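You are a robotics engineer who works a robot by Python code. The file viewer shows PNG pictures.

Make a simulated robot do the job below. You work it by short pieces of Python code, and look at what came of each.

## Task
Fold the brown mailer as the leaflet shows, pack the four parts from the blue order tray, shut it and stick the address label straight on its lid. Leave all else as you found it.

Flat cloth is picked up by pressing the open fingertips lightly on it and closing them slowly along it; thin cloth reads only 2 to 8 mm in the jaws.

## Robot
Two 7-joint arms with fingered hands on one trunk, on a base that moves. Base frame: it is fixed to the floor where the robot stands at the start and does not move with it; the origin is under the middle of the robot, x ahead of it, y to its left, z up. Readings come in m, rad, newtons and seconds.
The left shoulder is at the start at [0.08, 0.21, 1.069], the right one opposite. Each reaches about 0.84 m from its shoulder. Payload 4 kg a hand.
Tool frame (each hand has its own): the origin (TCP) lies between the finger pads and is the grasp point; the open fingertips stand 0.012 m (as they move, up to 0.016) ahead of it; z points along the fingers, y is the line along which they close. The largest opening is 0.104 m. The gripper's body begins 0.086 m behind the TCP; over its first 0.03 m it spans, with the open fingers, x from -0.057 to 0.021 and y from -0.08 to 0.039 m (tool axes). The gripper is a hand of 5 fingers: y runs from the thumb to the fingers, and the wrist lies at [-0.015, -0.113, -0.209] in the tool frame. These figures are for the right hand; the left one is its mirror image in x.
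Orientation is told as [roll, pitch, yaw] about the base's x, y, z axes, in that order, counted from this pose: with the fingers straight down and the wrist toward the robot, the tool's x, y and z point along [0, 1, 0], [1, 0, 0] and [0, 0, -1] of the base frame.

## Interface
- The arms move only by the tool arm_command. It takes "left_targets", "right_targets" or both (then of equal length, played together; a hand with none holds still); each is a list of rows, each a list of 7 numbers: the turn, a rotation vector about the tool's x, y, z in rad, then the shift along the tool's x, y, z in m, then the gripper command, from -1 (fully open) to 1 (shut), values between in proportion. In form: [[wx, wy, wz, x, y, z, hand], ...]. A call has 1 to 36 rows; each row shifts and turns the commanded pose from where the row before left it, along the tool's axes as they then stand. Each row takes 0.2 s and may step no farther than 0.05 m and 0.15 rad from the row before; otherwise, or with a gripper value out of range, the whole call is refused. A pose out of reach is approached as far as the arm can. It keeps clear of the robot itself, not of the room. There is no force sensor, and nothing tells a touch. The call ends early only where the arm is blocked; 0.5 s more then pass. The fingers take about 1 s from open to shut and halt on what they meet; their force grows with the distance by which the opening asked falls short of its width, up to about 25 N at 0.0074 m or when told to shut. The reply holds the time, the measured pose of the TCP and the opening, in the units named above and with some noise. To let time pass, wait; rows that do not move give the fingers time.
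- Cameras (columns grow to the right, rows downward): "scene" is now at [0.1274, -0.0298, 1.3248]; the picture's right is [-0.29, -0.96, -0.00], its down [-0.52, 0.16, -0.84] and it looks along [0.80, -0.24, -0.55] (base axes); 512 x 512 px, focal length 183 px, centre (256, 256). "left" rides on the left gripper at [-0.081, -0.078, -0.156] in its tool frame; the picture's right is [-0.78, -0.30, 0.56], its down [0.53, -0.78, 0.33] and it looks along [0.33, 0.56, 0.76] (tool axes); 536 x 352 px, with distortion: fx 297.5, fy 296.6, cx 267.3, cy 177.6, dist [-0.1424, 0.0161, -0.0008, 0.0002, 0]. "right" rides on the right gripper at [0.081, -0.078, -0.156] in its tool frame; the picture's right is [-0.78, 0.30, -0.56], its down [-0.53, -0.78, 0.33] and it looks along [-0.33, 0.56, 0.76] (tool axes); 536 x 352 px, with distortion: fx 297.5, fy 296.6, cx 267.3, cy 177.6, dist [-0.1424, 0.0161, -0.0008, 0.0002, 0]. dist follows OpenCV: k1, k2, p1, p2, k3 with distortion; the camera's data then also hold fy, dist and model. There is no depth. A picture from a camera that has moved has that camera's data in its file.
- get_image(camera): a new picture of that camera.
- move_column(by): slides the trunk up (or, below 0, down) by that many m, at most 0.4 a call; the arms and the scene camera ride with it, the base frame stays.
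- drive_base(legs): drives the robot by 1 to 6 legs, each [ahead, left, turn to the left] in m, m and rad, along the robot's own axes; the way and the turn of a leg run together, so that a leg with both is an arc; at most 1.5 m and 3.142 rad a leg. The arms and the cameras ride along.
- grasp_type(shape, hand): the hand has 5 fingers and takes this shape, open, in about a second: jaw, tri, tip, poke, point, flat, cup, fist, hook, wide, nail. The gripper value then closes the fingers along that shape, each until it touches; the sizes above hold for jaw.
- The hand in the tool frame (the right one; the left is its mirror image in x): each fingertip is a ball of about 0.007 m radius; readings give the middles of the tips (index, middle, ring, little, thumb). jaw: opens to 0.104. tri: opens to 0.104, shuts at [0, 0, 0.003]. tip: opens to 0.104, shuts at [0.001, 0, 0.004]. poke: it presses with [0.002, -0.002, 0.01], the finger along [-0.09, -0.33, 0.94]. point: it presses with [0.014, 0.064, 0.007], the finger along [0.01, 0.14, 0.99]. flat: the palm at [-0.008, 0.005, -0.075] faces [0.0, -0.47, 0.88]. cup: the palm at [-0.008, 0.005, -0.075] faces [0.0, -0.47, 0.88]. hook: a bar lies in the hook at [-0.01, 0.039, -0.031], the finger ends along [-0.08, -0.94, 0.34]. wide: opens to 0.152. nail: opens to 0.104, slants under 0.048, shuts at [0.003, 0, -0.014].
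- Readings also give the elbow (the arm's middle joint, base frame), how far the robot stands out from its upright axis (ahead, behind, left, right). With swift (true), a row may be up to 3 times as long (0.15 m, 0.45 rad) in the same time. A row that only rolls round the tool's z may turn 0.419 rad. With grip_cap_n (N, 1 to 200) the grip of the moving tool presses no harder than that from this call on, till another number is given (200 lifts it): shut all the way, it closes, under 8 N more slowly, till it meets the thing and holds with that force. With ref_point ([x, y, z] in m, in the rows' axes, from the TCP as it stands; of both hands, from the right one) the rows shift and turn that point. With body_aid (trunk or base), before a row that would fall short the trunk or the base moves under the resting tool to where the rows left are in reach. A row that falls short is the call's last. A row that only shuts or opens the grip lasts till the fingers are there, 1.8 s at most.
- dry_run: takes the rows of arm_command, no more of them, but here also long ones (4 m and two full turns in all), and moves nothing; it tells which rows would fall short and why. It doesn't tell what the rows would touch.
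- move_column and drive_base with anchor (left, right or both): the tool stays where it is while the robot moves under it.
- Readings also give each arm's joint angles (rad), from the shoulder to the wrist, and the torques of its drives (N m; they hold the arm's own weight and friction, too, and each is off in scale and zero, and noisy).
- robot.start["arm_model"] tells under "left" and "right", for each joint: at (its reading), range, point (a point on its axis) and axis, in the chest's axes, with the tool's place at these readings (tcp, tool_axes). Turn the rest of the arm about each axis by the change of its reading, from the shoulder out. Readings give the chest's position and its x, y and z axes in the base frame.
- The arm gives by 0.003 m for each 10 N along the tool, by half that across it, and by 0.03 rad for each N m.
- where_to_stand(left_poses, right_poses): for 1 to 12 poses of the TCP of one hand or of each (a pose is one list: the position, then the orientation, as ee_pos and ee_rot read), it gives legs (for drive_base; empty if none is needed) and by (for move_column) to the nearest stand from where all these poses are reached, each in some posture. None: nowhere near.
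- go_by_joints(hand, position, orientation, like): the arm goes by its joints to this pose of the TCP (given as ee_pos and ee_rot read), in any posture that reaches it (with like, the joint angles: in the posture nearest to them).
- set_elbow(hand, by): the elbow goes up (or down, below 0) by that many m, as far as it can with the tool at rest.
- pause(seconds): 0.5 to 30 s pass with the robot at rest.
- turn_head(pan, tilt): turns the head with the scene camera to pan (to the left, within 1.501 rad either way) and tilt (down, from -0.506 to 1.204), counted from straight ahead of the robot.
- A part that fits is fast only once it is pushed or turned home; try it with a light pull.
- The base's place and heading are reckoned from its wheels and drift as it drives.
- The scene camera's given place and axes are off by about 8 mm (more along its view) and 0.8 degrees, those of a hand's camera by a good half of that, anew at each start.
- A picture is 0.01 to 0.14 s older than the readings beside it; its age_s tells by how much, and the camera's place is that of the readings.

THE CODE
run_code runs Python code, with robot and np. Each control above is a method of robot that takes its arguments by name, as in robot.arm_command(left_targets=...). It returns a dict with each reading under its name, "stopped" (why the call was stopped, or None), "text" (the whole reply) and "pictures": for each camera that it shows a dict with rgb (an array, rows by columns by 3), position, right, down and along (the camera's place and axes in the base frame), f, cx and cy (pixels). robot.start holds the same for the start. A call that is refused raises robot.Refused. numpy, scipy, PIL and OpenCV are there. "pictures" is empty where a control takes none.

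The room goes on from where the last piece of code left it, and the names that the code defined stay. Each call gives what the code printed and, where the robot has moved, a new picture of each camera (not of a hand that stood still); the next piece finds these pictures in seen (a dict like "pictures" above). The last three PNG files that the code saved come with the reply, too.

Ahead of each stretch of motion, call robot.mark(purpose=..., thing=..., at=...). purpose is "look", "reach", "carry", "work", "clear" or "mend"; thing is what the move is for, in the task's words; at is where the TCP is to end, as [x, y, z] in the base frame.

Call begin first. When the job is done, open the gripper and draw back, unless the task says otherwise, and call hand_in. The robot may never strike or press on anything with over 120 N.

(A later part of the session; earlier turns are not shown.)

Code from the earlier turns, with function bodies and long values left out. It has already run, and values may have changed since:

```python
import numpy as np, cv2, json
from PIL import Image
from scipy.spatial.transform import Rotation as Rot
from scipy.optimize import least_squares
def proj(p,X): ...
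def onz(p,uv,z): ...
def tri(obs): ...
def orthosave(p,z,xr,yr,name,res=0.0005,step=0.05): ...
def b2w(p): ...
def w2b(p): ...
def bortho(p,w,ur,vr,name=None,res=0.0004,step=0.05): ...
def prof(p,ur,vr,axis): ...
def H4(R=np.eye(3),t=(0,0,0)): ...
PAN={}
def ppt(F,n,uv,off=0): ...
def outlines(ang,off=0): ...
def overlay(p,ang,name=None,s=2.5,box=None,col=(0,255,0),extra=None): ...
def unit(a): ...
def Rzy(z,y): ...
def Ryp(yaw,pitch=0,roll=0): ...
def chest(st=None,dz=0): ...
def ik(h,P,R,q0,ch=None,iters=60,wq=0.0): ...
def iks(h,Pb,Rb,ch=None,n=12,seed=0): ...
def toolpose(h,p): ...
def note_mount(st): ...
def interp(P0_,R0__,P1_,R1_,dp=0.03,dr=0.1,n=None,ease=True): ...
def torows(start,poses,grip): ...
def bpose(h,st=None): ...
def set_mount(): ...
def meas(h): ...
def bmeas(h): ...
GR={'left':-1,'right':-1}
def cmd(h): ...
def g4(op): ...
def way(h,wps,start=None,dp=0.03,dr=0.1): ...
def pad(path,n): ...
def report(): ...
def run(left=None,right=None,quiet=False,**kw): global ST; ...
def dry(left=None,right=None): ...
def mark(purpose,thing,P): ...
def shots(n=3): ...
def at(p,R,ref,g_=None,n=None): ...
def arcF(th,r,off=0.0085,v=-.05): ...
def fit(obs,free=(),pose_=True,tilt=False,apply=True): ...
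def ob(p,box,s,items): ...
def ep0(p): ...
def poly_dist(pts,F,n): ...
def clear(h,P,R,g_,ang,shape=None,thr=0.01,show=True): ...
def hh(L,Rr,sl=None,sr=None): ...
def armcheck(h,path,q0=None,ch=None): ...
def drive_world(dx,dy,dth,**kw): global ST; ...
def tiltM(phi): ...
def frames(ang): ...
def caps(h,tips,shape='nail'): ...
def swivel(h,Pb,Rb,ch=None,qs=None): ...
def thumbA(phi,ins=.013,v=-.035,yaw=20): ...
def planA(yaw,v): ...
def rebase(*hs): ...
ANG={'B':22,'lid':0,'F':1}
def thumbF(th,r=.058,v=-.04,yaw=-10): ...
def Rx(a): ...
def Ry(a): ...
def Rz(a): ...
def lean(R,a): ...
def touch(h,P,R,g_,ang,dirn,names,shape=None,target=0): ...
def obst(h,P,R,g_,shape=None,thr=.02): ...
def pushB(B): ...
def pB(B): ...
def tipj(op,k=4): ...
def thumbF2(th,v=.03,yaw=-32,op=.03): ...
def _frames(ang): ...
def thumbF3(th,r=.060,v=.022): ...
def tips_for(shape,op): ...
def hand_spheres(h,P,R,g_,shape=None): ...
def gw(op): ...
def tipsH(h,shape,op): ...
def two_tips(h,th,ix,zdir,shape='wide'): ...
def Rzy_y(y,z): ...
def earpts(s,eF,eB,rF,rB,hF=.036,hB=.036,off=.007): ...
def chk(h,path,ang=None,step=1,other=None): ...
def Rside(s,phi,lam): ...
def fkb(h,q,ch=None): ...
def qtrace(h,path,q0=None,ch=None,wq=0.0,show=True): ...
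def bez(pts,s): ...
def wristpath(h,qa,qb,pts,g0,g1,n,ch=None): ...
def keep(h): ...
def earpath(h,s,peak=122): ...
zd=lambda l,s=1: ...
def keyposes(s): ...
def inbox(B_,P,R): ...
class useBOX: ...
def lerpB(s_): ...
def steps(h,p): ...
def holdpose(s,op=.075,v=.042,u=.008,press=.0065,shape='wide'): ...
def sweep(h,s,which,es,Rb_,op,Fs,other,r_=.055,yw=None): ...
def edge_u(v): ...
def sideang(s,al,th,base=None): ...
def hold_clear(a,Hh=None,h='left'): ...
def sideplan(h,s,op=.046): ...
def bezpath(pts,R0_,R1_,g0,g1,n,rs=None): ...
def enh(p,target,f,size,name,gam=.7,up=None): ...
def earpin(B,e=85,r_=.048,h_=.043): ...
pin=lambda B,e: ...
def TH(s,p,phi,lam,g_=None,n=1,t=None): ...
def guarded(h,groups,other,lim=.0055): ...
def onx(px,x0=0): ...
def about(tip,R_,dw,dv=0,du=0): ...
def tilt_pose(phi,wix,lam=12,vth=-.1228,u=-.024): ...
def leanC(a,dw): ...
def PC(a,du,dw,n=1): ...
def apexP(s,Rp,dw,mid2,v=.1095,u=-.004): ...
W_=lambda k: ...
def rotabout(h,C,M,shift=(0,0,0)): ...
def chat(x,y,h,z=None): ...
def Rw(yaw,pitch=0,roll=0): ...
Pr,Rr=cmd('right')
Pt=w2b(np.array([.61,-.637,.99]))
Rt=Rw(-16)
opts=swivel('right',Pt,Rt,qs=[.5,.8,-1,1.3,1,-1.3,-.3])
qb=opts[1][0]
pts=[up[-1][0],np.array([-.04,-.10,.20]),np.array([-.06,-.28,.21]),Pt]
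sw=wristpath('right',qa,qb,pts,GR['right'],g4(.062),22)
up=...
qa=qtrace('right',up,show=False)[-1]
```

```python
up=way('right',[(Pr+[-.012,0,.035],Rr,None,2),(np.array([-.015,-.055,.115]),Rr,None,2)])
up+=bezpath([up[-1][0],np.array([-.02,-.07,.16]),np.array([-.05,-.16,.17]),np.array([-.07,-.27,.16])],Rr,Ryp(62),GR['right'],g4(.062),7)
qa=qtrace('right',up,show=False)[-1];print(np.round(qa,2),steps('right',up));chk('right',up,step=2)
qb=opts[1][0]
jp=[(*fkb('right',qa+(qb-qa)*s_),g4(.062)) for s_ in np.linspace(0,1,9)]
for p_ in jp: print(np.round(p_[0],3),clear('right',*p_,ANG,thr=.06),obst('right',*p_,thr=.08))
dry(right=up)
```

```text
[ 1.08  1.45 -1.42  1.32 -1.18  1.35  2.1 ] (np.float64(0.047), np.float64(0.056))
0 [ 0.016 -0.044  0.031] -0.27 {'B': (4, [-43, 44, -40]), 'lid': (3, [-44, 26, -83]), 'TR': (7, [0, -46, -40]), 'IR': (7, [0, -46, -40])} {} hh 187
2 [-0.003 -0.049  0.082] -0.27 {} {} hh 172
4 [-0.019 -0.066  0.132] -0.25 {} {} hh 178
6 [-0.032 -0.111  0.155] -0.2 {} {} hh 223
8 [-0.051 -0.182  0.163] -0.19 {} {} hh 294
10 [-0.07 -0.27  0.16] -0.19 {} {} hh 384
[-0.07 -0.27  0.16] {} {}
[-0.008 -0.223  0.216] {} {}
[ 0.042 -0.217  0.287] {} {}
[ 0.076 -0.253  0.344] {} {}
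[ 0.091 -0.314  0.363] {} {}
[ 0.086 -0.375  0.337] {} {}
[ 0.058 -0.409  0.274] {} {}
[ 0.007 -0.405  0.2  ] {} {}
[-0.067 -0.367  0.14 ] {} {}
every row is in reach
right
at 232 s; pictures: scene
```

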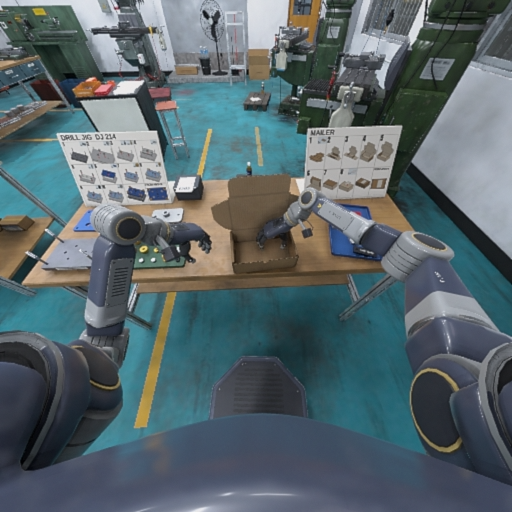

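```python
robot.mark(purpose='reach',thing='parts in the blue order tray',at=[.73,-.66,.99])
run(right=up,left=keep('left'),quiet=True)
ST=robot.go_by_joints(hand='right',position=[.61,-.637,.99],orientation=[0,0,float(np.radians(-16))],like=[float(x) for x in qb])
print(ST['stopped']);rebase('right','left');report()
x,y,h=ST['robot x, y, heading']
drive_world(.19-x,-.30-y,.03-h)
rebase('right','left');note_mount(ST);report()
Q=shots(4)
overlay(Q['scene'],ANG,'a.png',4,(150,150,420,330))
orthosave(Q['right'],.865,(.56,.98),(-.84,-.5),'b.png',.0005)
Image.fromarray(Q['right']['rgb']).resize((1072,704),Image.LANCZOS).save('c.png')
```

```text
None
left tcp [-0.0722  0.2064  0.1394] err mm [0. 0. 0.] rot [0. 0. 0.] gap 0.0335 ix [-0.0603  0.1844  0.1352] th [-0.089   0.2253  0.1359]
    q [0.948, 0.675, -0.885, 2.039, 0.92, -1.723, -0.199] tq [0.32, 6.43, 1.09, 2.8, 0.11, 0.77, -0.01] elb [-0.31  0.42  0.13]
right tcp [-0.0671 -0.3668  0.1379] err mm [0. 0. 0.] rot [0. 0. 0.] gap 0.0612 ix [-0.0274 -0.3741  0.1342] th [-0.1049 -0.3535  0.1359]
    q [1.241, 1.162, -1.251, 1.681, 0.89, -1.33, 0.464] tq [-0.24, 11.15, 4.24, 2.22, -0.44, 0.71, 0.13] elb [-0.46 -0.41  0.24]
drive None [0.1872, -0.3016, 0.027]
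left tcp [-0.0301  0.1676  0.1391] err mm [0. 0. 0.] rot [0. 0. 0.] gap 0.0335 ix [-0.0154  0.1474  0.1349] th [-0.0493  0.1841  0.1357]
    q [0.948, 0.675, -0.887, 2.039, 0.918, -1.723, -0.199] tq [0.73, 5.64, 1.35, 3.08, 0.16, 0.74, 0.02] elb [-0.29  0.35  0.13]
right tcp [ 0.0504 -0.3985  0.1375] err mm [0. 0. 0.] rot [0. 0. 0.] gap 0.0612 ix [ 0.0907 -0.4005  0.1338] th [ 0.0112 -0.3903  0.1355]
    q [1.241, 1.164, -1.253, 1.682, 0.888, -1.328, 0.466] tq [0.53, 10.53, 4.76, 2.37, -0.38, 0.69, 0.08] elb [-0.33 -0.49  0.24]
at 241 s; pictures: scene, right, left, a.png, b.png, c.png
```

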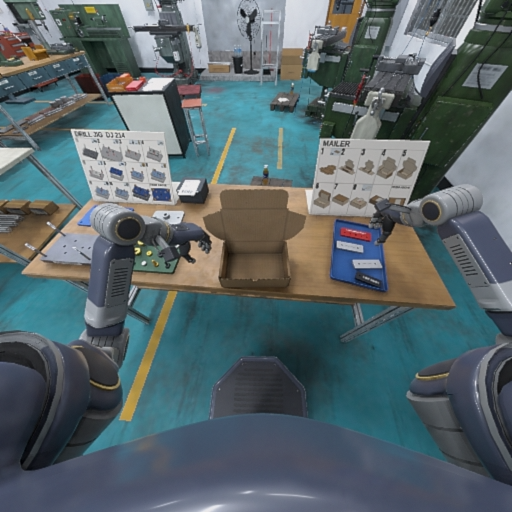

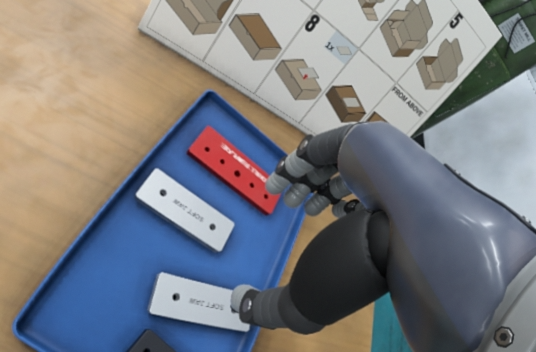

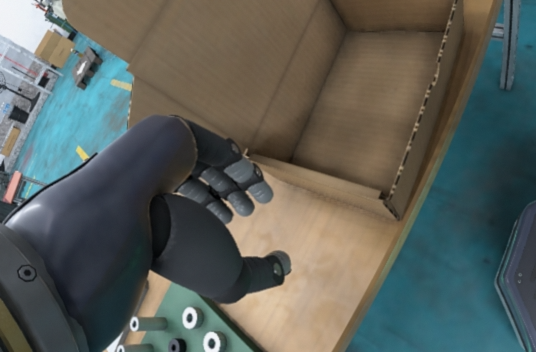

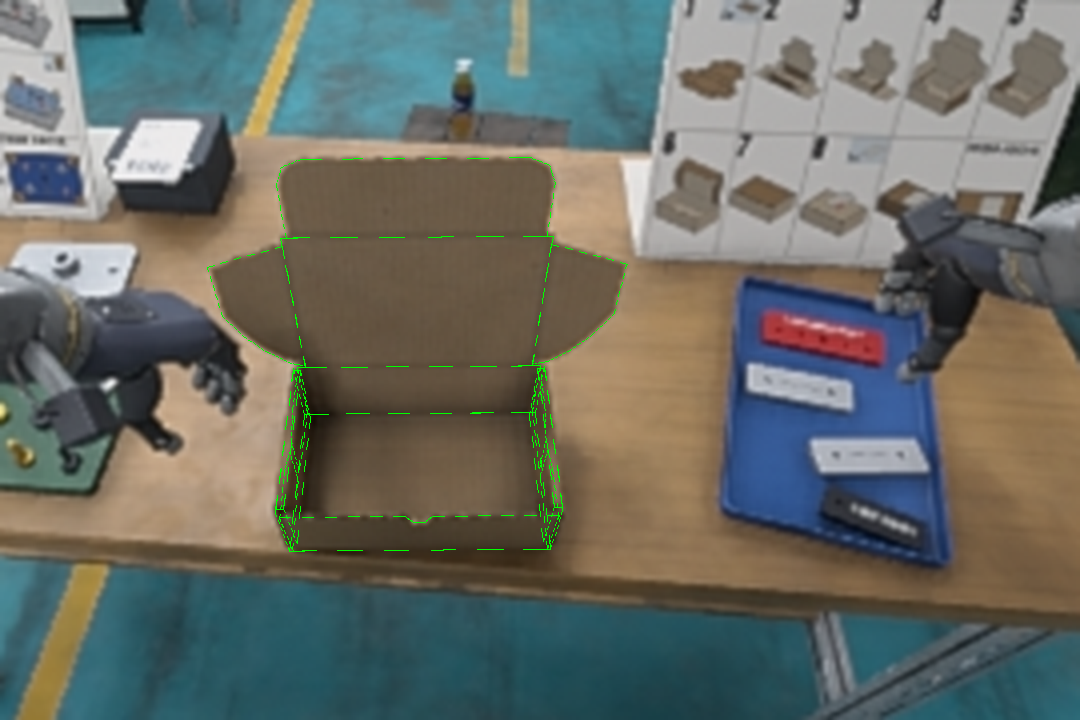

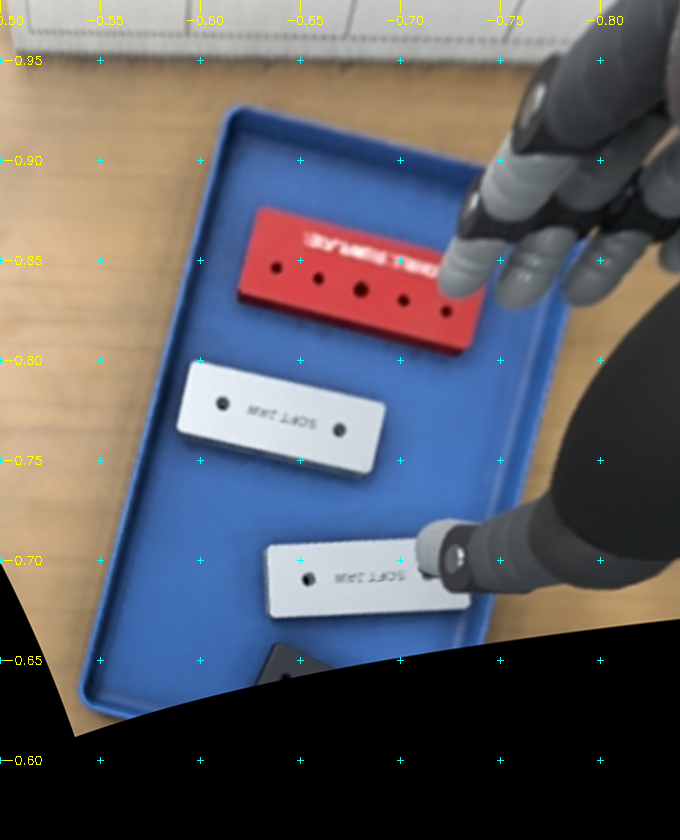

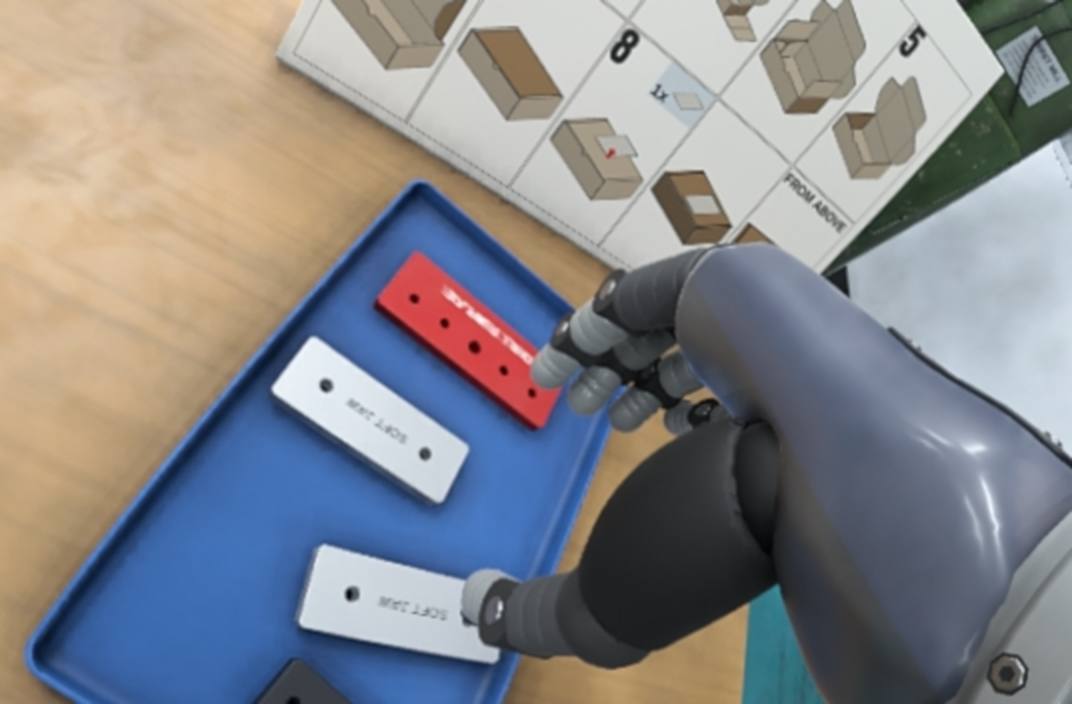

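```python
Q=shots(8)
va=enh(Q['scene'],w2b(np.array([.75,-.67,.86])),2400,(900,900),'a.png',.8)
vb=enh(Q['right'],w2b(np.array([.78,-.66,.86])),1000,(1000,900),'b.png',.8)
print(va['position'],vb['position'])
```

```text
[ 0.30347195 -0.29226235  1.44336419] [ 0.66648517 -0.57115143  1.13986737]
at 241 s; pictures: a.png, b.png
```

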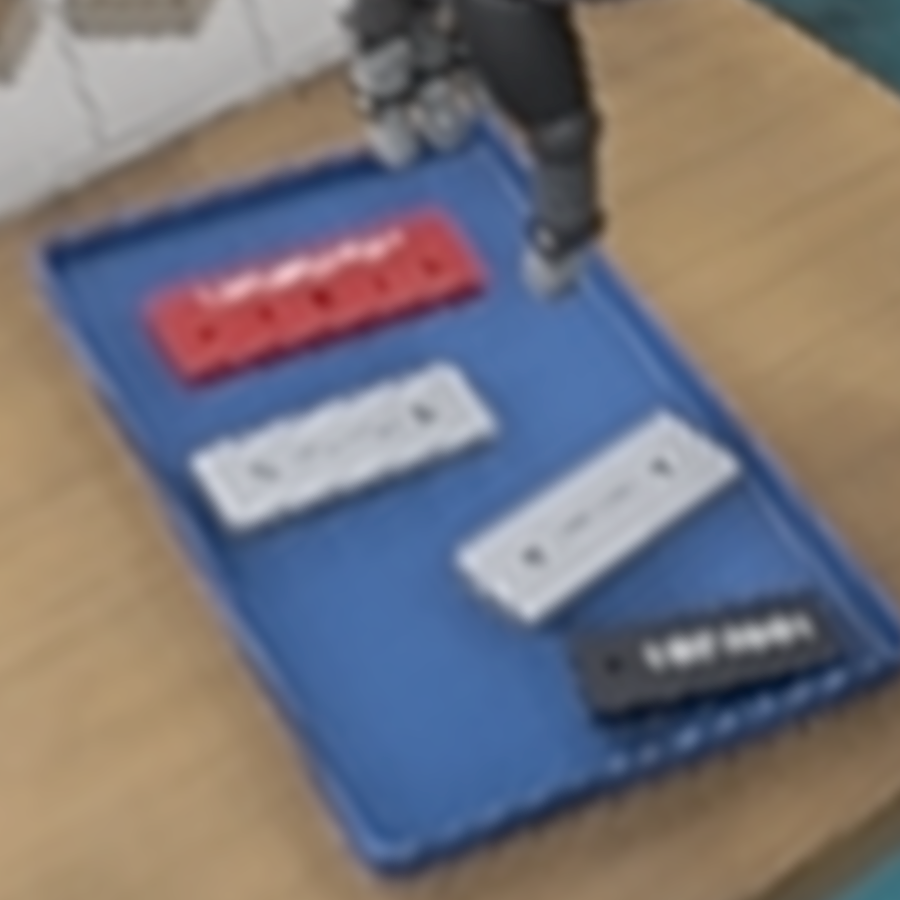

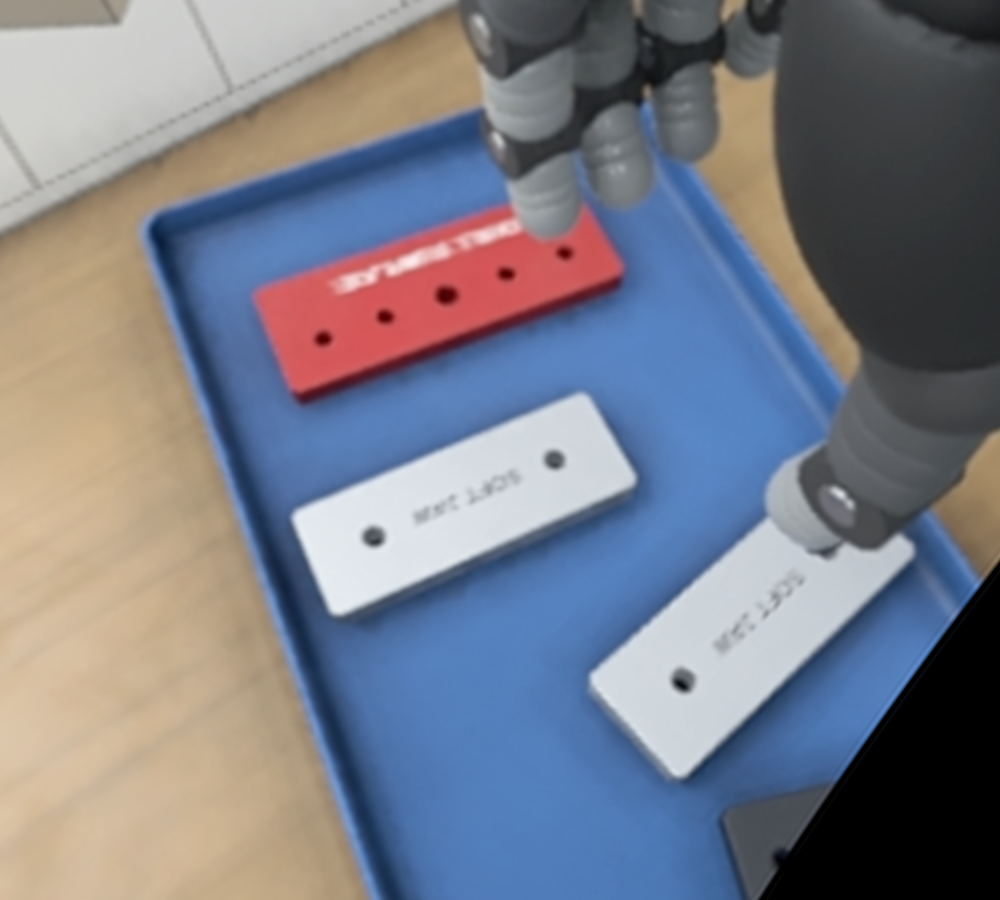

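```python
def thick(v,top,bot):
    best=None
    for z in np.arange(.855,.875,.0005):
        T=onz(v,np.array(top,float),z);e=np.linalg.norm(proj(v,np.r_[T[:2],.8525])[0]-bot)
        if best is None or e<best[0]: best=(e,z)
    return np.round(best,4)
print('red',thick(vb,(299,391),(303,403)),thick(vb,(622,272),(618,286)),'s1',thick(vb,(636,483),(629,499)))
for nm,a,b in(('red hole',(321,298),(447,294)),('s1 h1',(262,470),(374,536)),('s1 h2',(424,412),(554,459)),('s2 h1',(534,556),(683,679))):
    print(nm,tri([(va,np.array(a,float)),(vb,np.array(b,float))]))
def part(v,pts,z):
    W=np.array([onz(v,np.array(p,float),z)[:2] for p in pts]);print(np.round(W,4).tolist());return W
r_=part(vb,[(252,290),(297,393),(625,272)],.861)
s1=part(vb,[(289,512),(336,619),(639,482),(584,389)],.865)
s2=part(vb,[(586,679),(678,782),(917,549)],.865)
def rect3(A,B,C): # far-left, near-left, near-right
    c=(A+C)/2;d=C-B;yaw=np.degrees(np.arctan2(d[0],-d[1]));return dict(c=c,yaw=yaw,L=np.linalg.norm(d),W=np.linalg.norm(A-B))
PT=dict(red=rect3(*r_),s1=rect3(*s1[:3]),s2=rect3(*s2));print(PT)
part(va,[(570,636),(600,716),(850,655),(818,590)],.863);part(va,[(37,245),(376,870),(900,680),(490,115)],.868)
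for op in(.05,.06,.07): print(op,np.round(tipsH('right','jaw',op),4).tolist())
```

```text
red [0.4504 0.86  ] [1.5431 0.8605] s1 [2.4181 0.8645]
red hole (array([ 0.83356098, -0.67949669,  0.86805794]), [array([0.1, 0. ]), array([-0.1, -0. ])])
s1 h1 (array([ 0.77762994, -0.61080676,  0.86749739]), [array([0.9, 0.2]), array([-1.1, -0.2])])
s1 h2 (array([ 0.76354736, -0.66882337,  0.8687876 ]), [array([-2. ,  0.3]), array([ 2.3, -0.2])])
s2 h1 (array([ 0.69025904, -0.65451501,  0.86642043]), [array([-1.9,  0.6]), array([ 2.3, -0.5])])
[[0.8803, -0.6308], [0.8363, -0.6208], [0.8074, -0.7363]]
[[0.8005, -0.5958], [0.7641, -0.5884], [0.7433, -0.685], [0.7787, -0.693]]
[[0.7072, -0.6332], [0.6714, -0.6346], [0.6766, -0.7348]]
{'red': {'c': array([ 0.84386903, -0.68356894]), 'yaw': np.float64(-14.05157755522818), 'L': np.float64(0.11906544363917466), 'W': np.float64(0.045087167426356975)}, 's1': {'c': array([ 0.77188679, -0.64035438]), 'yaw': np.float64(-12.181318501321588), 'L': np.float64(0.09882944824906363), 'W': np.float64(0.03708362945138)}, 's2': {'c': array([ 0.69188752, -0.68402794]), 'yaw': np.float64(2.9749221056880857), 'L': np.float64(0.100311410353134), 'W': np.float64(0.03588365685410905)}}
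[[0.6592, -0.6431], [0.6292, -0.6284], [0.5963, -0.7052], [0.6219, -0.7175]]
[[0.9252, -0.6174], [0.6265, -0.5376], [0.5769, -0.7061], [0.8766, -0.7978]]
0.05 [[0.006, 0.032, 0.003], [-0.011, 0.032, 0.004], [-0.028, 0.033, 0.0], [-0.043, 0.032, -0.017], [0.0, -0.032, 0.002]]
0.06 [[0.006, 0.037, 0.003], [-0.011, 0.037, 0.004], [-0.028, 0.038, 0.0], [-0.043, 0.037, -0.017], [0.0, -0.037, 0.002]]
0.07 [[0.006, 0.042, 0.003], [-0.011, 0.042, 0.004], [-0.028, 0.043, 0.0], [-0.043, 0.042, -0.017], [0.0, -0.042, 0.002]]
at 241 s; pictures: none, as the robot has not moved
```

```python
def WP(x,y,z): return w2b(np.array([x,y,z]))
c=PT['red']['c'];P,R_=cmd('right')
Pg=WP(c[0]-.001,c[1]+.002,.905)
p=bezpath([P,(P+Pg)/2+[.03,0,.03],Pg],R_,Rw(-14),GR['right'],g4(.066),6)
print(steps('right',p));armcheck('right',p)
mark('reach','red part in the blue order tray',Pg)
run(right=p,left=keep('left'))
Q2=shots(6)
vc=enh(Q2['right'],WP(.83,-.66,.86),900,(1000,900),'a.png',.8)
```

```text
(np.float64(0.028), np.float64(0.017))
right ik err 0.0000 margin 0.71 elbow w 0.226 end q [ 0.88  1.1  -1.18  1.09  0.73 -1.06  0.42]
left tcp [-0.0305  0.1687  0.1377] err mm [-0.3  1.1 -1.4] rot [ 0.  -0.1 -0. ] gap 0.0335 ix [-0.0157  0.1485  0.1335] th [-0.0496  0.1853  0.1343]
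    q [0.948, 0.677, -0.885, 2.039, 0.922, -1.724, -0.199] tq [0.41, 5.74, 0.89, 2.56, 0.13, 0.83, -0.02] elb [-0.29  0.35  0.13]
right tcp [ 0.1643 -0.4215  0.056 ] err mm [1.  1.7 0.9] rot [-0.2 -0.   0. ] gap 0.063 ix [ 0.2042 -0.4274  0.0526] th [ 0.126  -0.4094  0.0538]
    q [0.899, 1.138, -1.251, 1.11, 0.771, -1.045, 0.456] tq [-0.05, 14.08, 4.15, 2.82, -0.37, 0.79, 0.08] elb [-0.25 -0.45  0.24]
at 243 s; pictures: scene, right, a.png
```

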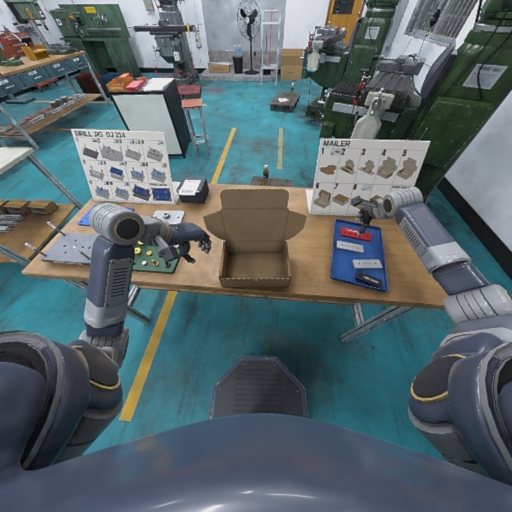

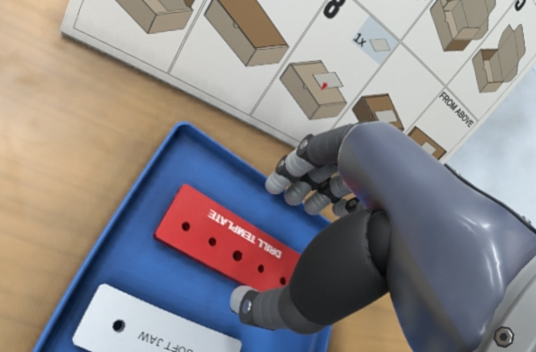

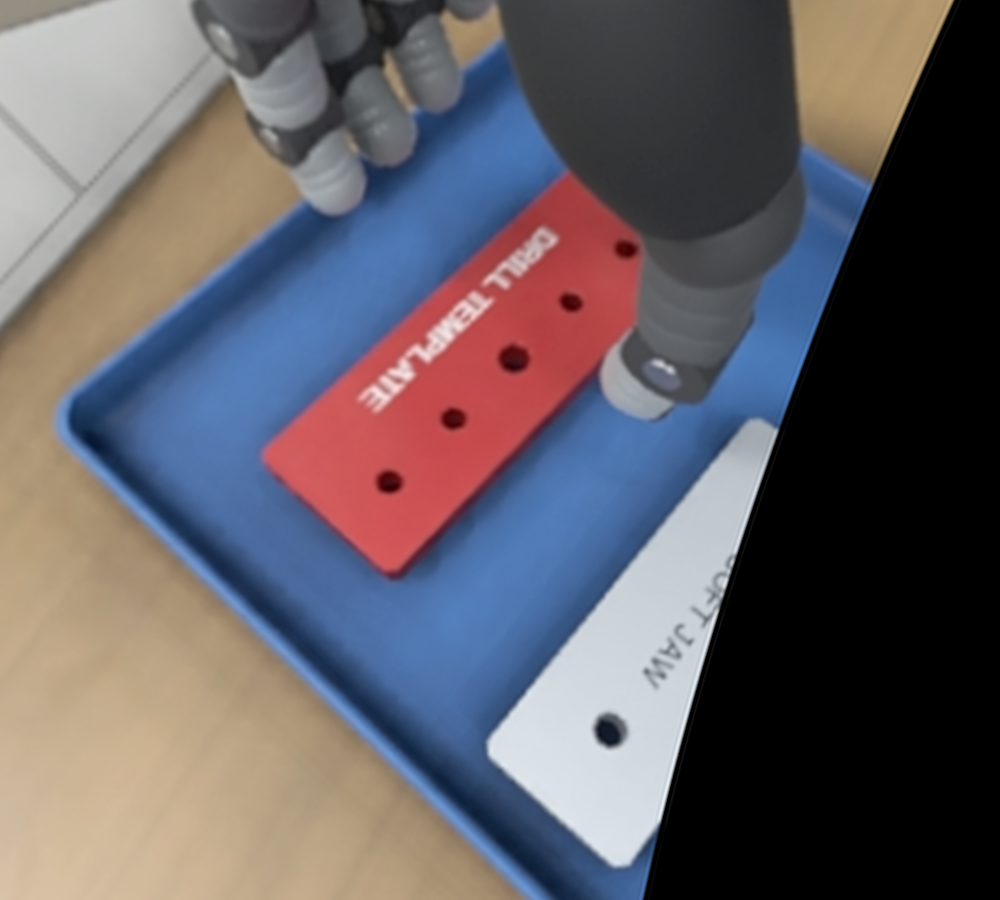

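```python
for nm,a,b in(('h1',(323,339),(389,481)),('h2',(385,317),(453,418)),('h3',(447,294),(513,358)),('h4',(506,274),(571,301)),('h5',(565,253),(626,249)),('s1',(374,536),(609,730)),('foot',(303,402),(393,580)),('top',(299,391),(392,572)),('rim',(146,224),(60,412))):
    X,r=tri([(vb,np.array(a,float)),(vc,np.array(b,float))]);print(nm,np.round(X,4),r)
print(np.round(meas('right')[0],4))
```

```text
h1 [ 0.8494 -0.6399  0.8602] [array([ 1.6, -1.9]), array([-1. ,  3.3])]
h2 [ 0.8436 -0.6611  0.861 ] [array([ 1.4, -2.1]), array([-0.7,  3.4])]
h3 [ 0.8382 -0.6829  0.861 ] [array([ 0.8, -1.5]), array([-0.3,  2.3])]
h4 [ 0.8321 -0.7039  0.8619] [array([ 1.1, -2.4]), array([-0.3,  3.5])]
h5 [ 0.8262 -0.7251  0.8624] [array([ 0.7, -1.7]), array([-0.1,  2.4])]
s1 [ 0.78   -0.6124  0.8611] [array([ 1.1, -0.9]), array([-0.8,  1.8])]
foot [ 0.8394 -0.6226  0.8491] [array([-0.1,  0.1]), array([ 0.1, -0.1])]
top [ 0.8384 -0.6223  0.858 ] [array([ 0.1, -0.1]), array([-0. ,  0.1])]
rim [ 0.9307 -0.6183  0.859 ] [array([ 3.2, -3.4]), array([-2.6,  6.4])]
[ 0.8438 -0.6799  0.9059]
at 243 s; pictures: none, as the robot has not moved
```

```python
rebase('right')
Rg=Rw(-14.3,1.5);Pg=WP(.8452,-.6815,.8632)
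p=way('right',[(Pg+[0,0,.012],Rg,g4(.064),2),(Pg,Rg,g4(.062),2),(Pg,Rg,g4(.034),1)])
run(right=p,left=keep('left'))
run(right=way('right',[(Pg+[0,0,.008],Rg,None,1),(Pg+[0,0,.03],Rg,None,1)]),left=keep('left'))
Q2=shots(3)
vc=enh(Q2['right'],cmd('right')[0],900,(1000,900),'a.png',.8)
```

```text
left tcp [-0.0305  0.1689  0.1376] err mm [-0.3  1.3 -1.5] rot [ 0.  -0.1 -0. ] gap 0.0335 ix [-0.0157  0.1487  0.1334] th [-0.0496  0.1854  0.1342]
    q [0.948, 0.675, -0.885, 2.039, 0.922, -1.723, -0.199] tq [0.4, 5.95, 1.16, 2.86, 0.13, 0.75, 0.02] elb [-0.29  0.35  0.13]
right tcp [ 0.166  -0.4257  0.0153] err mm [ 0.4 -2.5  2. ] rot [ 0.1  0.1 -0.1] gap 0.0369 ix [ 0.1935 -0.4294  0.012 ] th [ 0.1415 -0.4169  0.0115]
    q [0.901, 1.072, -1.288, 1.058, 0.723, -0.93, 0.464] tq [0.04, 12.43, 2.85, 3.07, -0.12, 0.52, 0.06] elb [-0.25 -0.44  0.22]
left tcp [-0.0302  0.1691  0.1381] err mm [-0.   1.5 -1. ] rot [ 0.  -0.1 -0. ] gap 0.0335 ix [-0.0154  0.1488  0.1339] th [-0.0493  0.1856  0.1346]
    q [0.948, 0.679, -0.883, 2.037, 0.923, -1.724, -0.199] tq [-0.03, 6.42, 1.32, 2.81, 0.11, 0.87, 0.0] elb [-0.29  0.35  0.13]
right tcp [ 0.1644 -0.4243  0.0437] err mm [-1.3 -1.1  0.4] rot [ 0.3 -0.1 -0. ] gap 0.0376 ix [ 0.1914 -0.4269  0.0399] th [ 0.1384 -0.4161  0.0405]
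    q [0.915, 1.105, -1.26, 1.11, 0.74, -0.995, 0.466] tq [-0.29, 14.76, 4.46, 3.2, -0.33, 0.98, 0.06] elb [-0.25 -0.45  0.23]
at 247 s; pictures: scene, right, a.png
```

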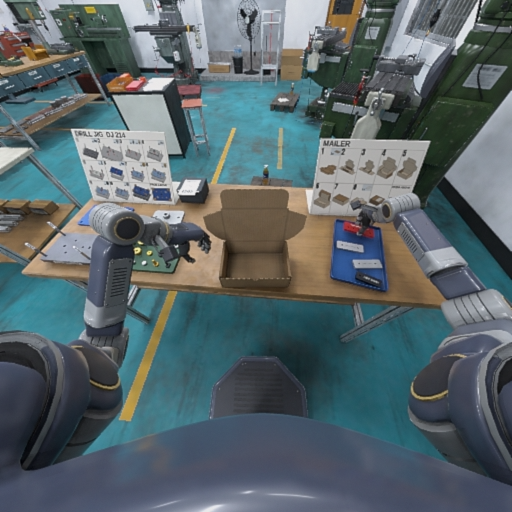

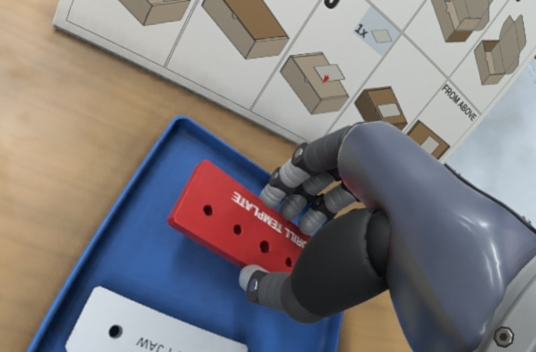

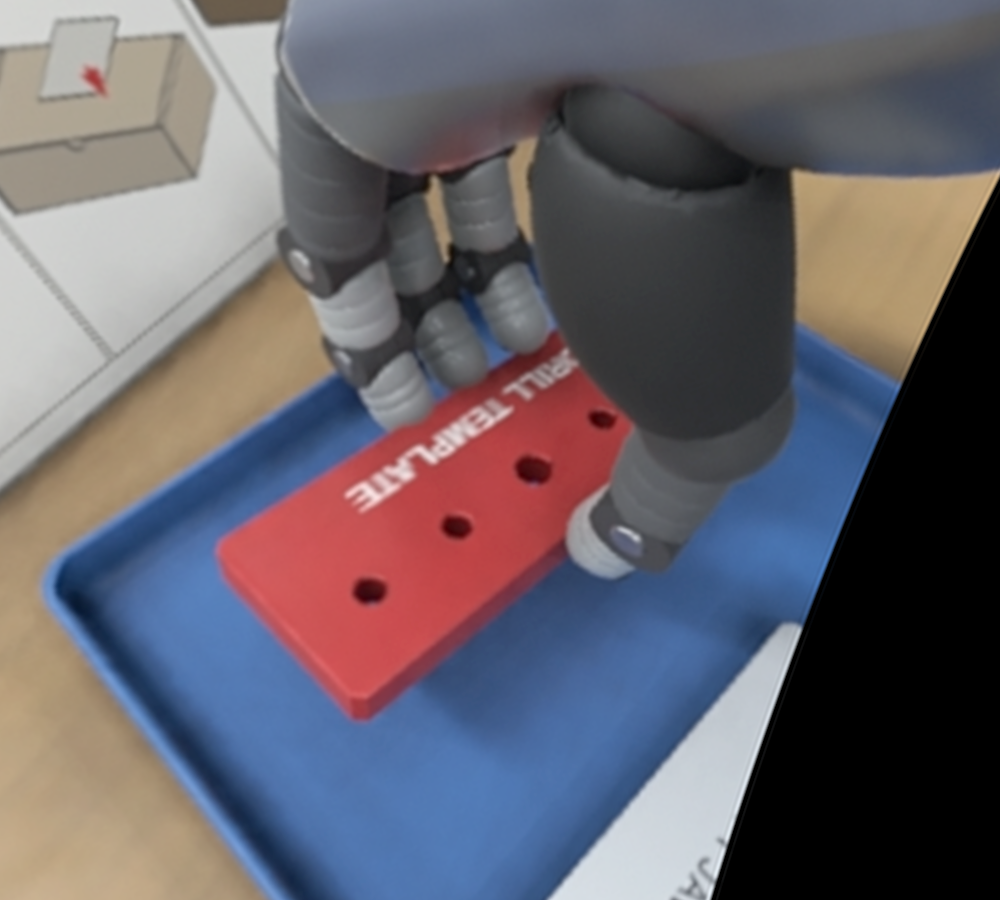

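```python
def pnp(v,model,px,P0_,R0_m):
    f=lambda x:(proj(v,(np.array(model)@(R0_m@Rot.from_rotvec(x[3:]).as_matrix()).T+P0_+x[:3]))-np.array(px,float)).ravel()
    s=least_squares(f,np.zeros(6),x_scale=[.001]*3+[.02]*3);return P0_+s.x[:3],R0_m@Rot.from_rotvec(s.x[3:]).as_matrix(),np.round(s.fun,1)
Pw,Rw_=meas('right')
mod=[(.044,-.0057,0),(.022,-.0057,0),(0,-.0057,0),(-.022,-.0057,0),(.0588,.0218,0),(.0588,-.0218,0),(.0588,-.0218,.008)]
X,Rx_,res=pnp(vc,mod,[(370,591),(456,526),(533,469),(602,419),(217,550),(360,699),(362,719)],Pw,Rw_)
print(np.round(Rw_.T@(X-Pw),4),np.round(np.degrees(Rot.from_matrix(Rw_.T@Rx_).as_rotvec()),1),res);print(ST['right_fingertips'])
```

```text
[-0.0012 -0.0007  0.0033] [5.6 5.  0.2] [-1.8 -0.5 -0.4  0.3  0.   0.5 -0.  -0.2  0.7 -0.9 -0.5 -0.7  1.9  1.6]
[[0.0056, 0.0265, 0.0045], [-0.0111, 0.027, 0.0038], [-0.0272, 0.0239, 0.0004], [-0.0427, 0.0241, -0.0119], [0.0001, -0.0273, 0.0025]]
at 247 s; pictures: none, as the robot has not moved
```

```python
def partclear(P,R_,L=.12,W=.046,top=.003,bot=.012):
    pts=np.array([[a,b,z] for a in np.linspace(-L/2,L/2,7) for b in(-W/2,W/2) for z in(top,bot)])@R_.T+P
    F_=frames(ANG);return {n:round(float(poly_dist(pts,F_,n).min()*1e3)) for n in PAN if poly_dist(pts,F_,n).min()<.012}
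def carry(P,R_,Pe,Re,n=12):
    a=bezpath([P,np.array([P[0]-.02,P[1]+.02,.15]),np.array([-.03,-.27,.135]),np.array([Pe[0]-.01,-.10,.16]),np.array([Pe[0],Pe[1],.13]),Pe+[0,0,.03]],R_,Re,GR['right'],GR['right'],n,rs=lambda s:min(1,1.3*s))
    return a
P,R_=cmd('right');Rp_=Ryp(0,-3);Pe=np.array([.010,0,.0155])
p=carry(P,R_,Pe,Rp_,16)+way('right',[(Pe+[0,0,.012],Rp_,None,1),(Pe,Rp_,None,2)],start=(Pe+[0,0,.03],Rp_,GR['right']))
print(steps('right',p));armcheck('right',p)
L_=(*bmeas('left'),GR['left'])
for q_ in p: print(np.round(q_[0],3),clear('right',q_[0],q_[1],g4(.045),ANG,thr=.015),partclear(*q_[:2]),hh(L_,q_))
print(clear('right',Pe,Rp_,g4(.058),ANG,thr=.02))
```

```text
(np.float64(0.042), np.float64(0.025))
right ik err 0.0000 margin 0.55 elbow w 0.223 end q [ 0.24  1.06 -1.59  1.59  0.48 -1.43  1.37]
[ 0.154 -0.413  0.072] {} {} 423
[ 0.135 -0.395  0.094] {} {} 406
[ 0.113 -0.37   0.11 ] {} {} 382
[ 0.089 -0.34   0.121] {} {} 353
[ 0.067 -0.306  0.129] {} {} 321
[ 0.048 -0.269  0.135] {} {} 288
[ 0.032 -0.231  0.138] {} {} 255
[ 0.02  -0.192  0.139] {} {} 219
[ 0.012 -0.154  0.137] {} {} 182
[ 0.008 -0.118  0.134] {} {} 149
[ 0.006 -0.085  0.128] {} {} 120
[ 0.006 -0.056  0.119] {} {} 97
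[ 0.007 -0.033  0.106] {} {} 80
[ 0.009 -0.015  0.09 ] {'lid': (15, [-28, 44, -44])} {} 59
[ 0.01  -0.004  0.07 ] {'lid': (13, [-28, 44, -44])} {} 45
[0.01  0.    0.046] {'B': (12, [-11, 43, -35]), 'lid': (11, [-28, 44, -44])} {} 41
[0.01  0.    0.028] {'base': (12, [-11, 29, 4]), 'B': (10, [-28, 44, -44]), 'lid': (10, [-28, 44, -44]), 'table': (15, [-11, 29, 4])} {'base': 11} 44
[0.01  0.    0.022] {'base': (6, [-11, 29, 4]), 'B': (10, [-28, 44, -44]), 'lid': (12, [-28, 44, -44]), 'table': (9, [-11, 29, 4])} {'base': 5} 46
[0.01  0.    0.016] {'base': (0, [-11, 29, 4]), 'B': (9, [-28, 44, -44]), 'lid': (14, [-44, 40, -57]), 'table': (3, [-11, 29, 4])} {'base': -1} 46
{'base': (0, [-11, 36, 4]), 'B': (7, [-28, 46, -45]), 'lid': (11, [-44, 42, -58]), 'table': (3, [-11, 36, 4])}
at 247 s; pictures: none, as the robot has not moved
```

```python
Rp_=Ryp(0,3);Pe=np.array([.010,0,.0155])
p=carry(P,R_,Pe,Rp_,16)+way('right',[(Pe+[0,0,.010],Rp_,None,1),(Pe,Rp_,None,2)],start=(Pe+[0,0,.03],Rp_,GR['right']))
mark('carry','red part from the blue order tray',Pe)
run(right=p,left=keep('left'))
Q=shots(3)
vc=enh(Q['right'],Pe,700,(1000,900),'a.png',.7)
vd=enh(Q['left'],Pe,1100,(1000,900),'b.png',.7)
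```

```text
left tcp [-0.03    0.1685  0.1393] err mm [0.1 0.9 0.1] rot [-0.1 -0.1 -0.1] gap 0.0335 ix [-0.0153  0.1483  0.1351] th [-0.0492  0.185   0.1357]
    q [0.949, 0.675, -0.885, 2.035, 0.92, -1.721, -0.202] tq [-0.16, 6.12, 1.28, 2.76, 0.12, 0.88, 0.02] elb [-0.29  0.35  0.13]
right tcp [ 0.0095 -0.0002  0.0218] err mm [-0.5 -0.2  6.3] rot [ 0.4 -0.6 -0.2] gap 0.033 ix [0.033  0.0064 0.0187] th [-0.0154  0.0005  0.0175]
    q [0.271, 0.953, -1.569, 1.672, 0.262, -1.475, 1.375] tq [-0.26, 6.98, 1.59, 2.32, -0.01, 0.23, 0.08] elb [-0.16 -0.31  0.2 ]
at 251 s; pictures: scene, right, a.png, b.png
```

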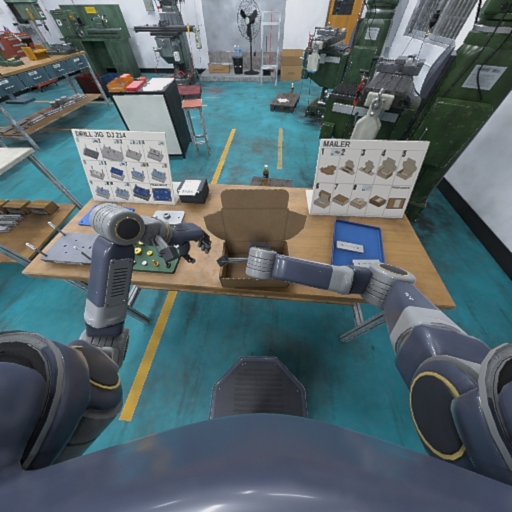

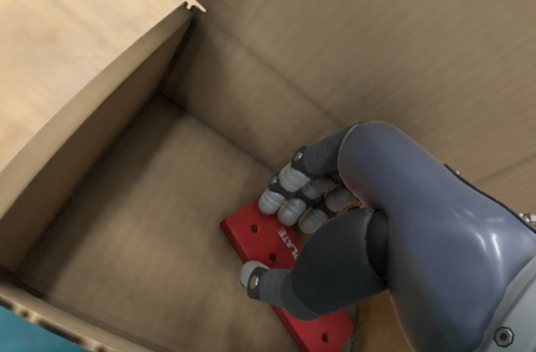

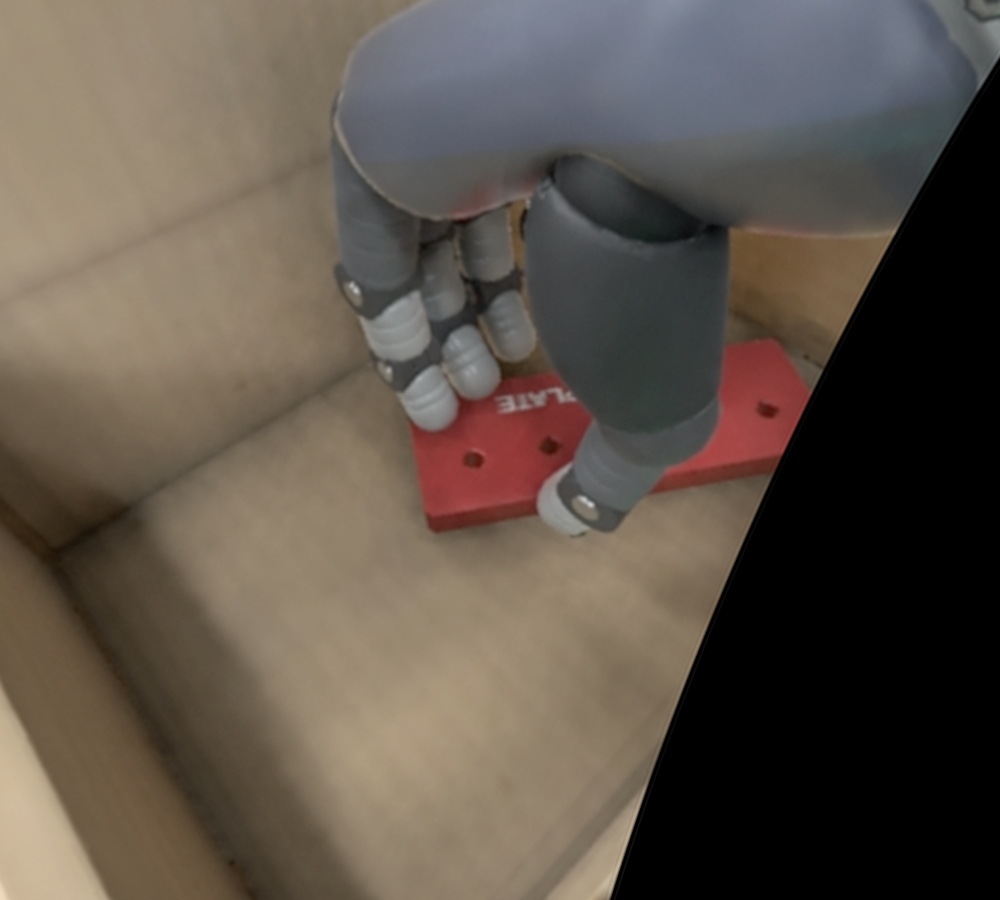

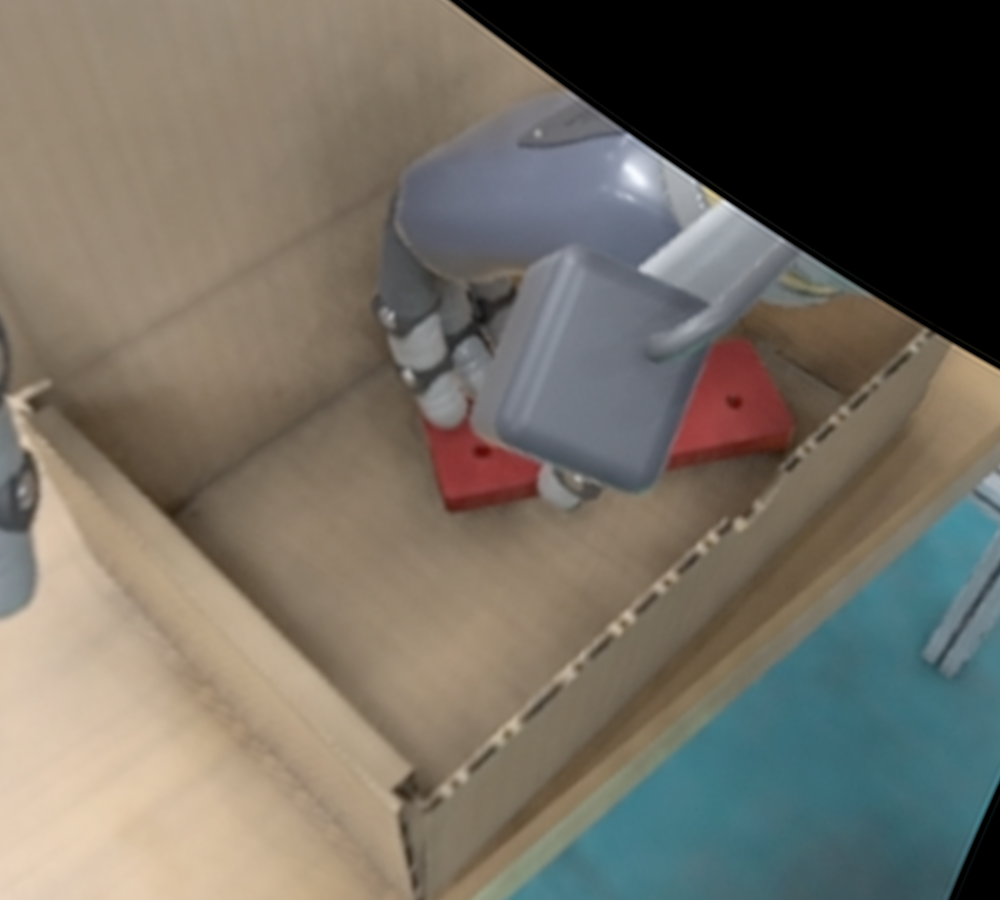

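```python
for nm,v_,pts in(('R',vc,[(428,515),(410,425),(772,341),(473,459),(549,446),(767,409)]),('L',vd,[(447,500),(793,424),(748,340),(482,451),(734,402)])):
    print(nm,[np.round(w2b(onz(v_,np.array(p_,float),.8612)),4).tolist() for p_ in pts])
overlay(vd,ANG,'a.png',1)
```

```text
R [[0.0097, 0.0266, 0.0113], [0.0371, 0.0106, 0.0113], [-0.0158, -0.0963, 0.0113], [0.0152, 0.0055, 0.0113], [0.0038, -0.0134, 0.0113], [-0.0311, -0.0704, 0.0113]]
L [[0.0101, 0.024, 0.0113], [-0.0499, -0.0796, 0.0113], [-0.0155, -0.1008, 0.0113], [0.0163, 0.0021, 0.0113], [-0.0299, -0.0735, 0.0113]]
at 251 s; pictures: a.png
```

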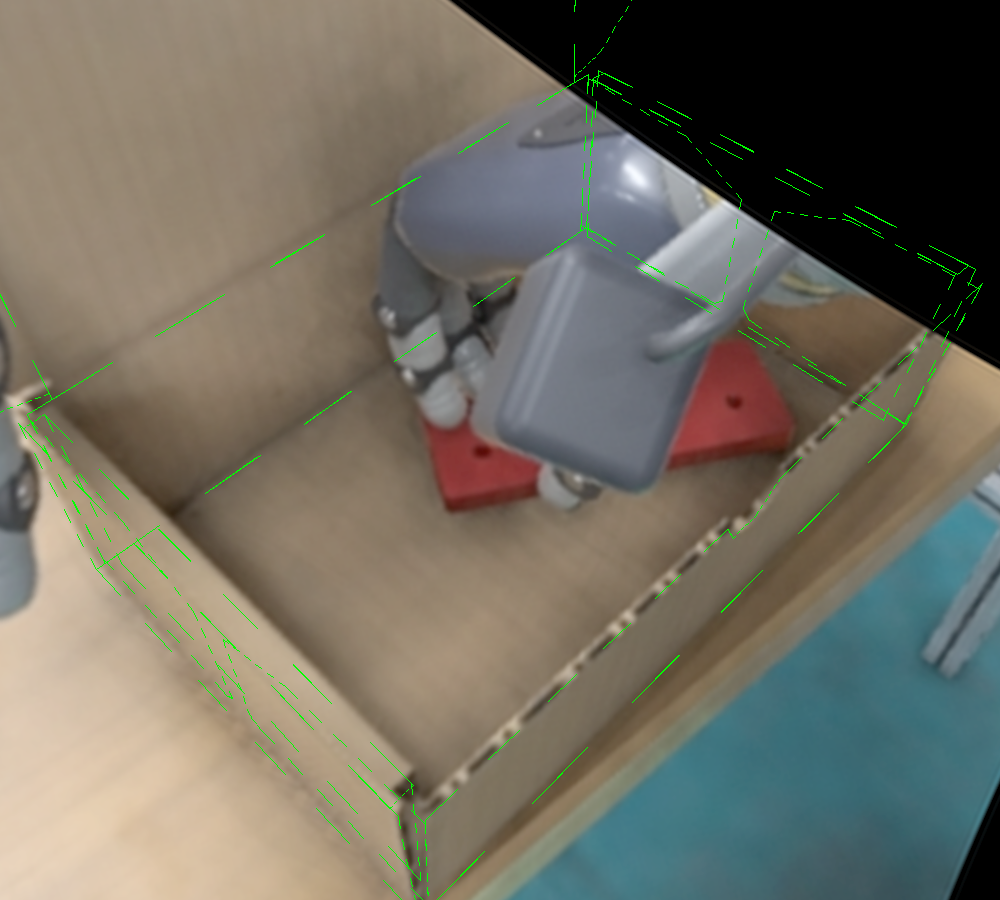

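```python
P,R_=cmd('right')
Rg=Ryp(-30,1.5);Pg=np.array([.001,-.031,.0138])
p=way('right',[(P+[0,0,.014],R_,g4(.045),1),(Pg+[0,0,.016],Rg,g4(.063),4),(Pg,Rg,g4(.063),2)])
chk('right',p);print(steps('right',p))
Pe=np.array([.012,.006,.0145]);Re=Ryp(0,1.5)
print(clear('right',Pe,Re,g4(.06),ANG))
```

```text
0 [0.01  0.    0.029] 0.13 {} {} hh 58
1 [ 0.008 -0.008  0.03 ] 0.05 {} {} hh 48
2 [ 0.005 -0.015  0.03 ] -0.04 {} {} hh 38
3 [ 0.003 -0.023  0.03 ] -0.13 {} {} hh 30
4 [ 0.001 -0.031  0.03 ] -0.21 {'TR': (10, [-43, 44, -40]), 'IR': (9, [-43, 44, -40])} {} hh 24
5 [ 0.001 -0.031  0.022] -0.21 {'base': (9, [0, -39, 2]), 'TR': (9, [-43, 43, -52]), 'IR': (9, [-43, 43, -46])} {} hh 24
6 [ 0.001 -0.031  0.014] -0.21 {'base': (1, [0, -39, 2]), 'TR': (9, [-44, 42, -58]), 'IR': (9, [-44, 42, -58]), 'table': (4, [0, -39, 2])} {} hh 24
(np.float64(0.014), np.float64(0.131))
{'base': (1, [-11, 37, 4]), 'B': (8, [-11, 47, -41]), 'table': (4, [-11, 37, 4])}
at 251 s; pictures: none, as the robot has not moved
```

```python
mark('mend','red part in the mailer',Pe)
run(right=p+[(Pg,Rg,g4(.034))],left=keep('left'),grip_cap_n=10)
Q=shots(3)
vc=enh(Q['right'],Pg,900,(1000,900),'a.png',.7)
vd=enh(Q['left'],Pg,1500,(1000,900),'b.png',.7);print(ST['right_fingertips'])
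```

```text
left tcp [-0.0296  0.1686  0.1393] err mm [0.5 1.  0.1] rot [-0.1 -0.1 -0.1] gap 0.0335 ix [-0.0149  0.1484  0.1351] th [-0.0487  0.1852  0.1357]
    q [0.944, 0.679, -0.885, 2.037, 0.92, -1.723, -0.195] tq [0.07, 6.22, 1.02, 2.86, 0.11, 0.82, 0.03] elb [-0.29  0.35  0.13]
right tcp [ 0.0005 -0.031   0.0169] err mm [-0.5 -0.   3.1] rot [ 0.2 -0.   0.1] gap 0.0375 ix [ 0.0273 -0.0394  0.0139] th [-0.0229 -0.0173  0.0127]
    q [0.138, 0.894, -1.435, 1.583, 0.223, -1.831, 1.728] tq [-0.21, 9.51, 2.58, 2.69, -0.55, -0.01, 0.06] elb [-0.17 -0.28  0.18]
[[0.0061, 0.0273, 0.0037], [-0.0122, 0.0277, 0.0044], [-0.0274, 0.0234, -0.0007], [-0.0424, 0.0232, -0.0124], [0.0002, -0.0272, 0.0036]]
at 254 s; pictures: scene, right, a.png, b.png
```

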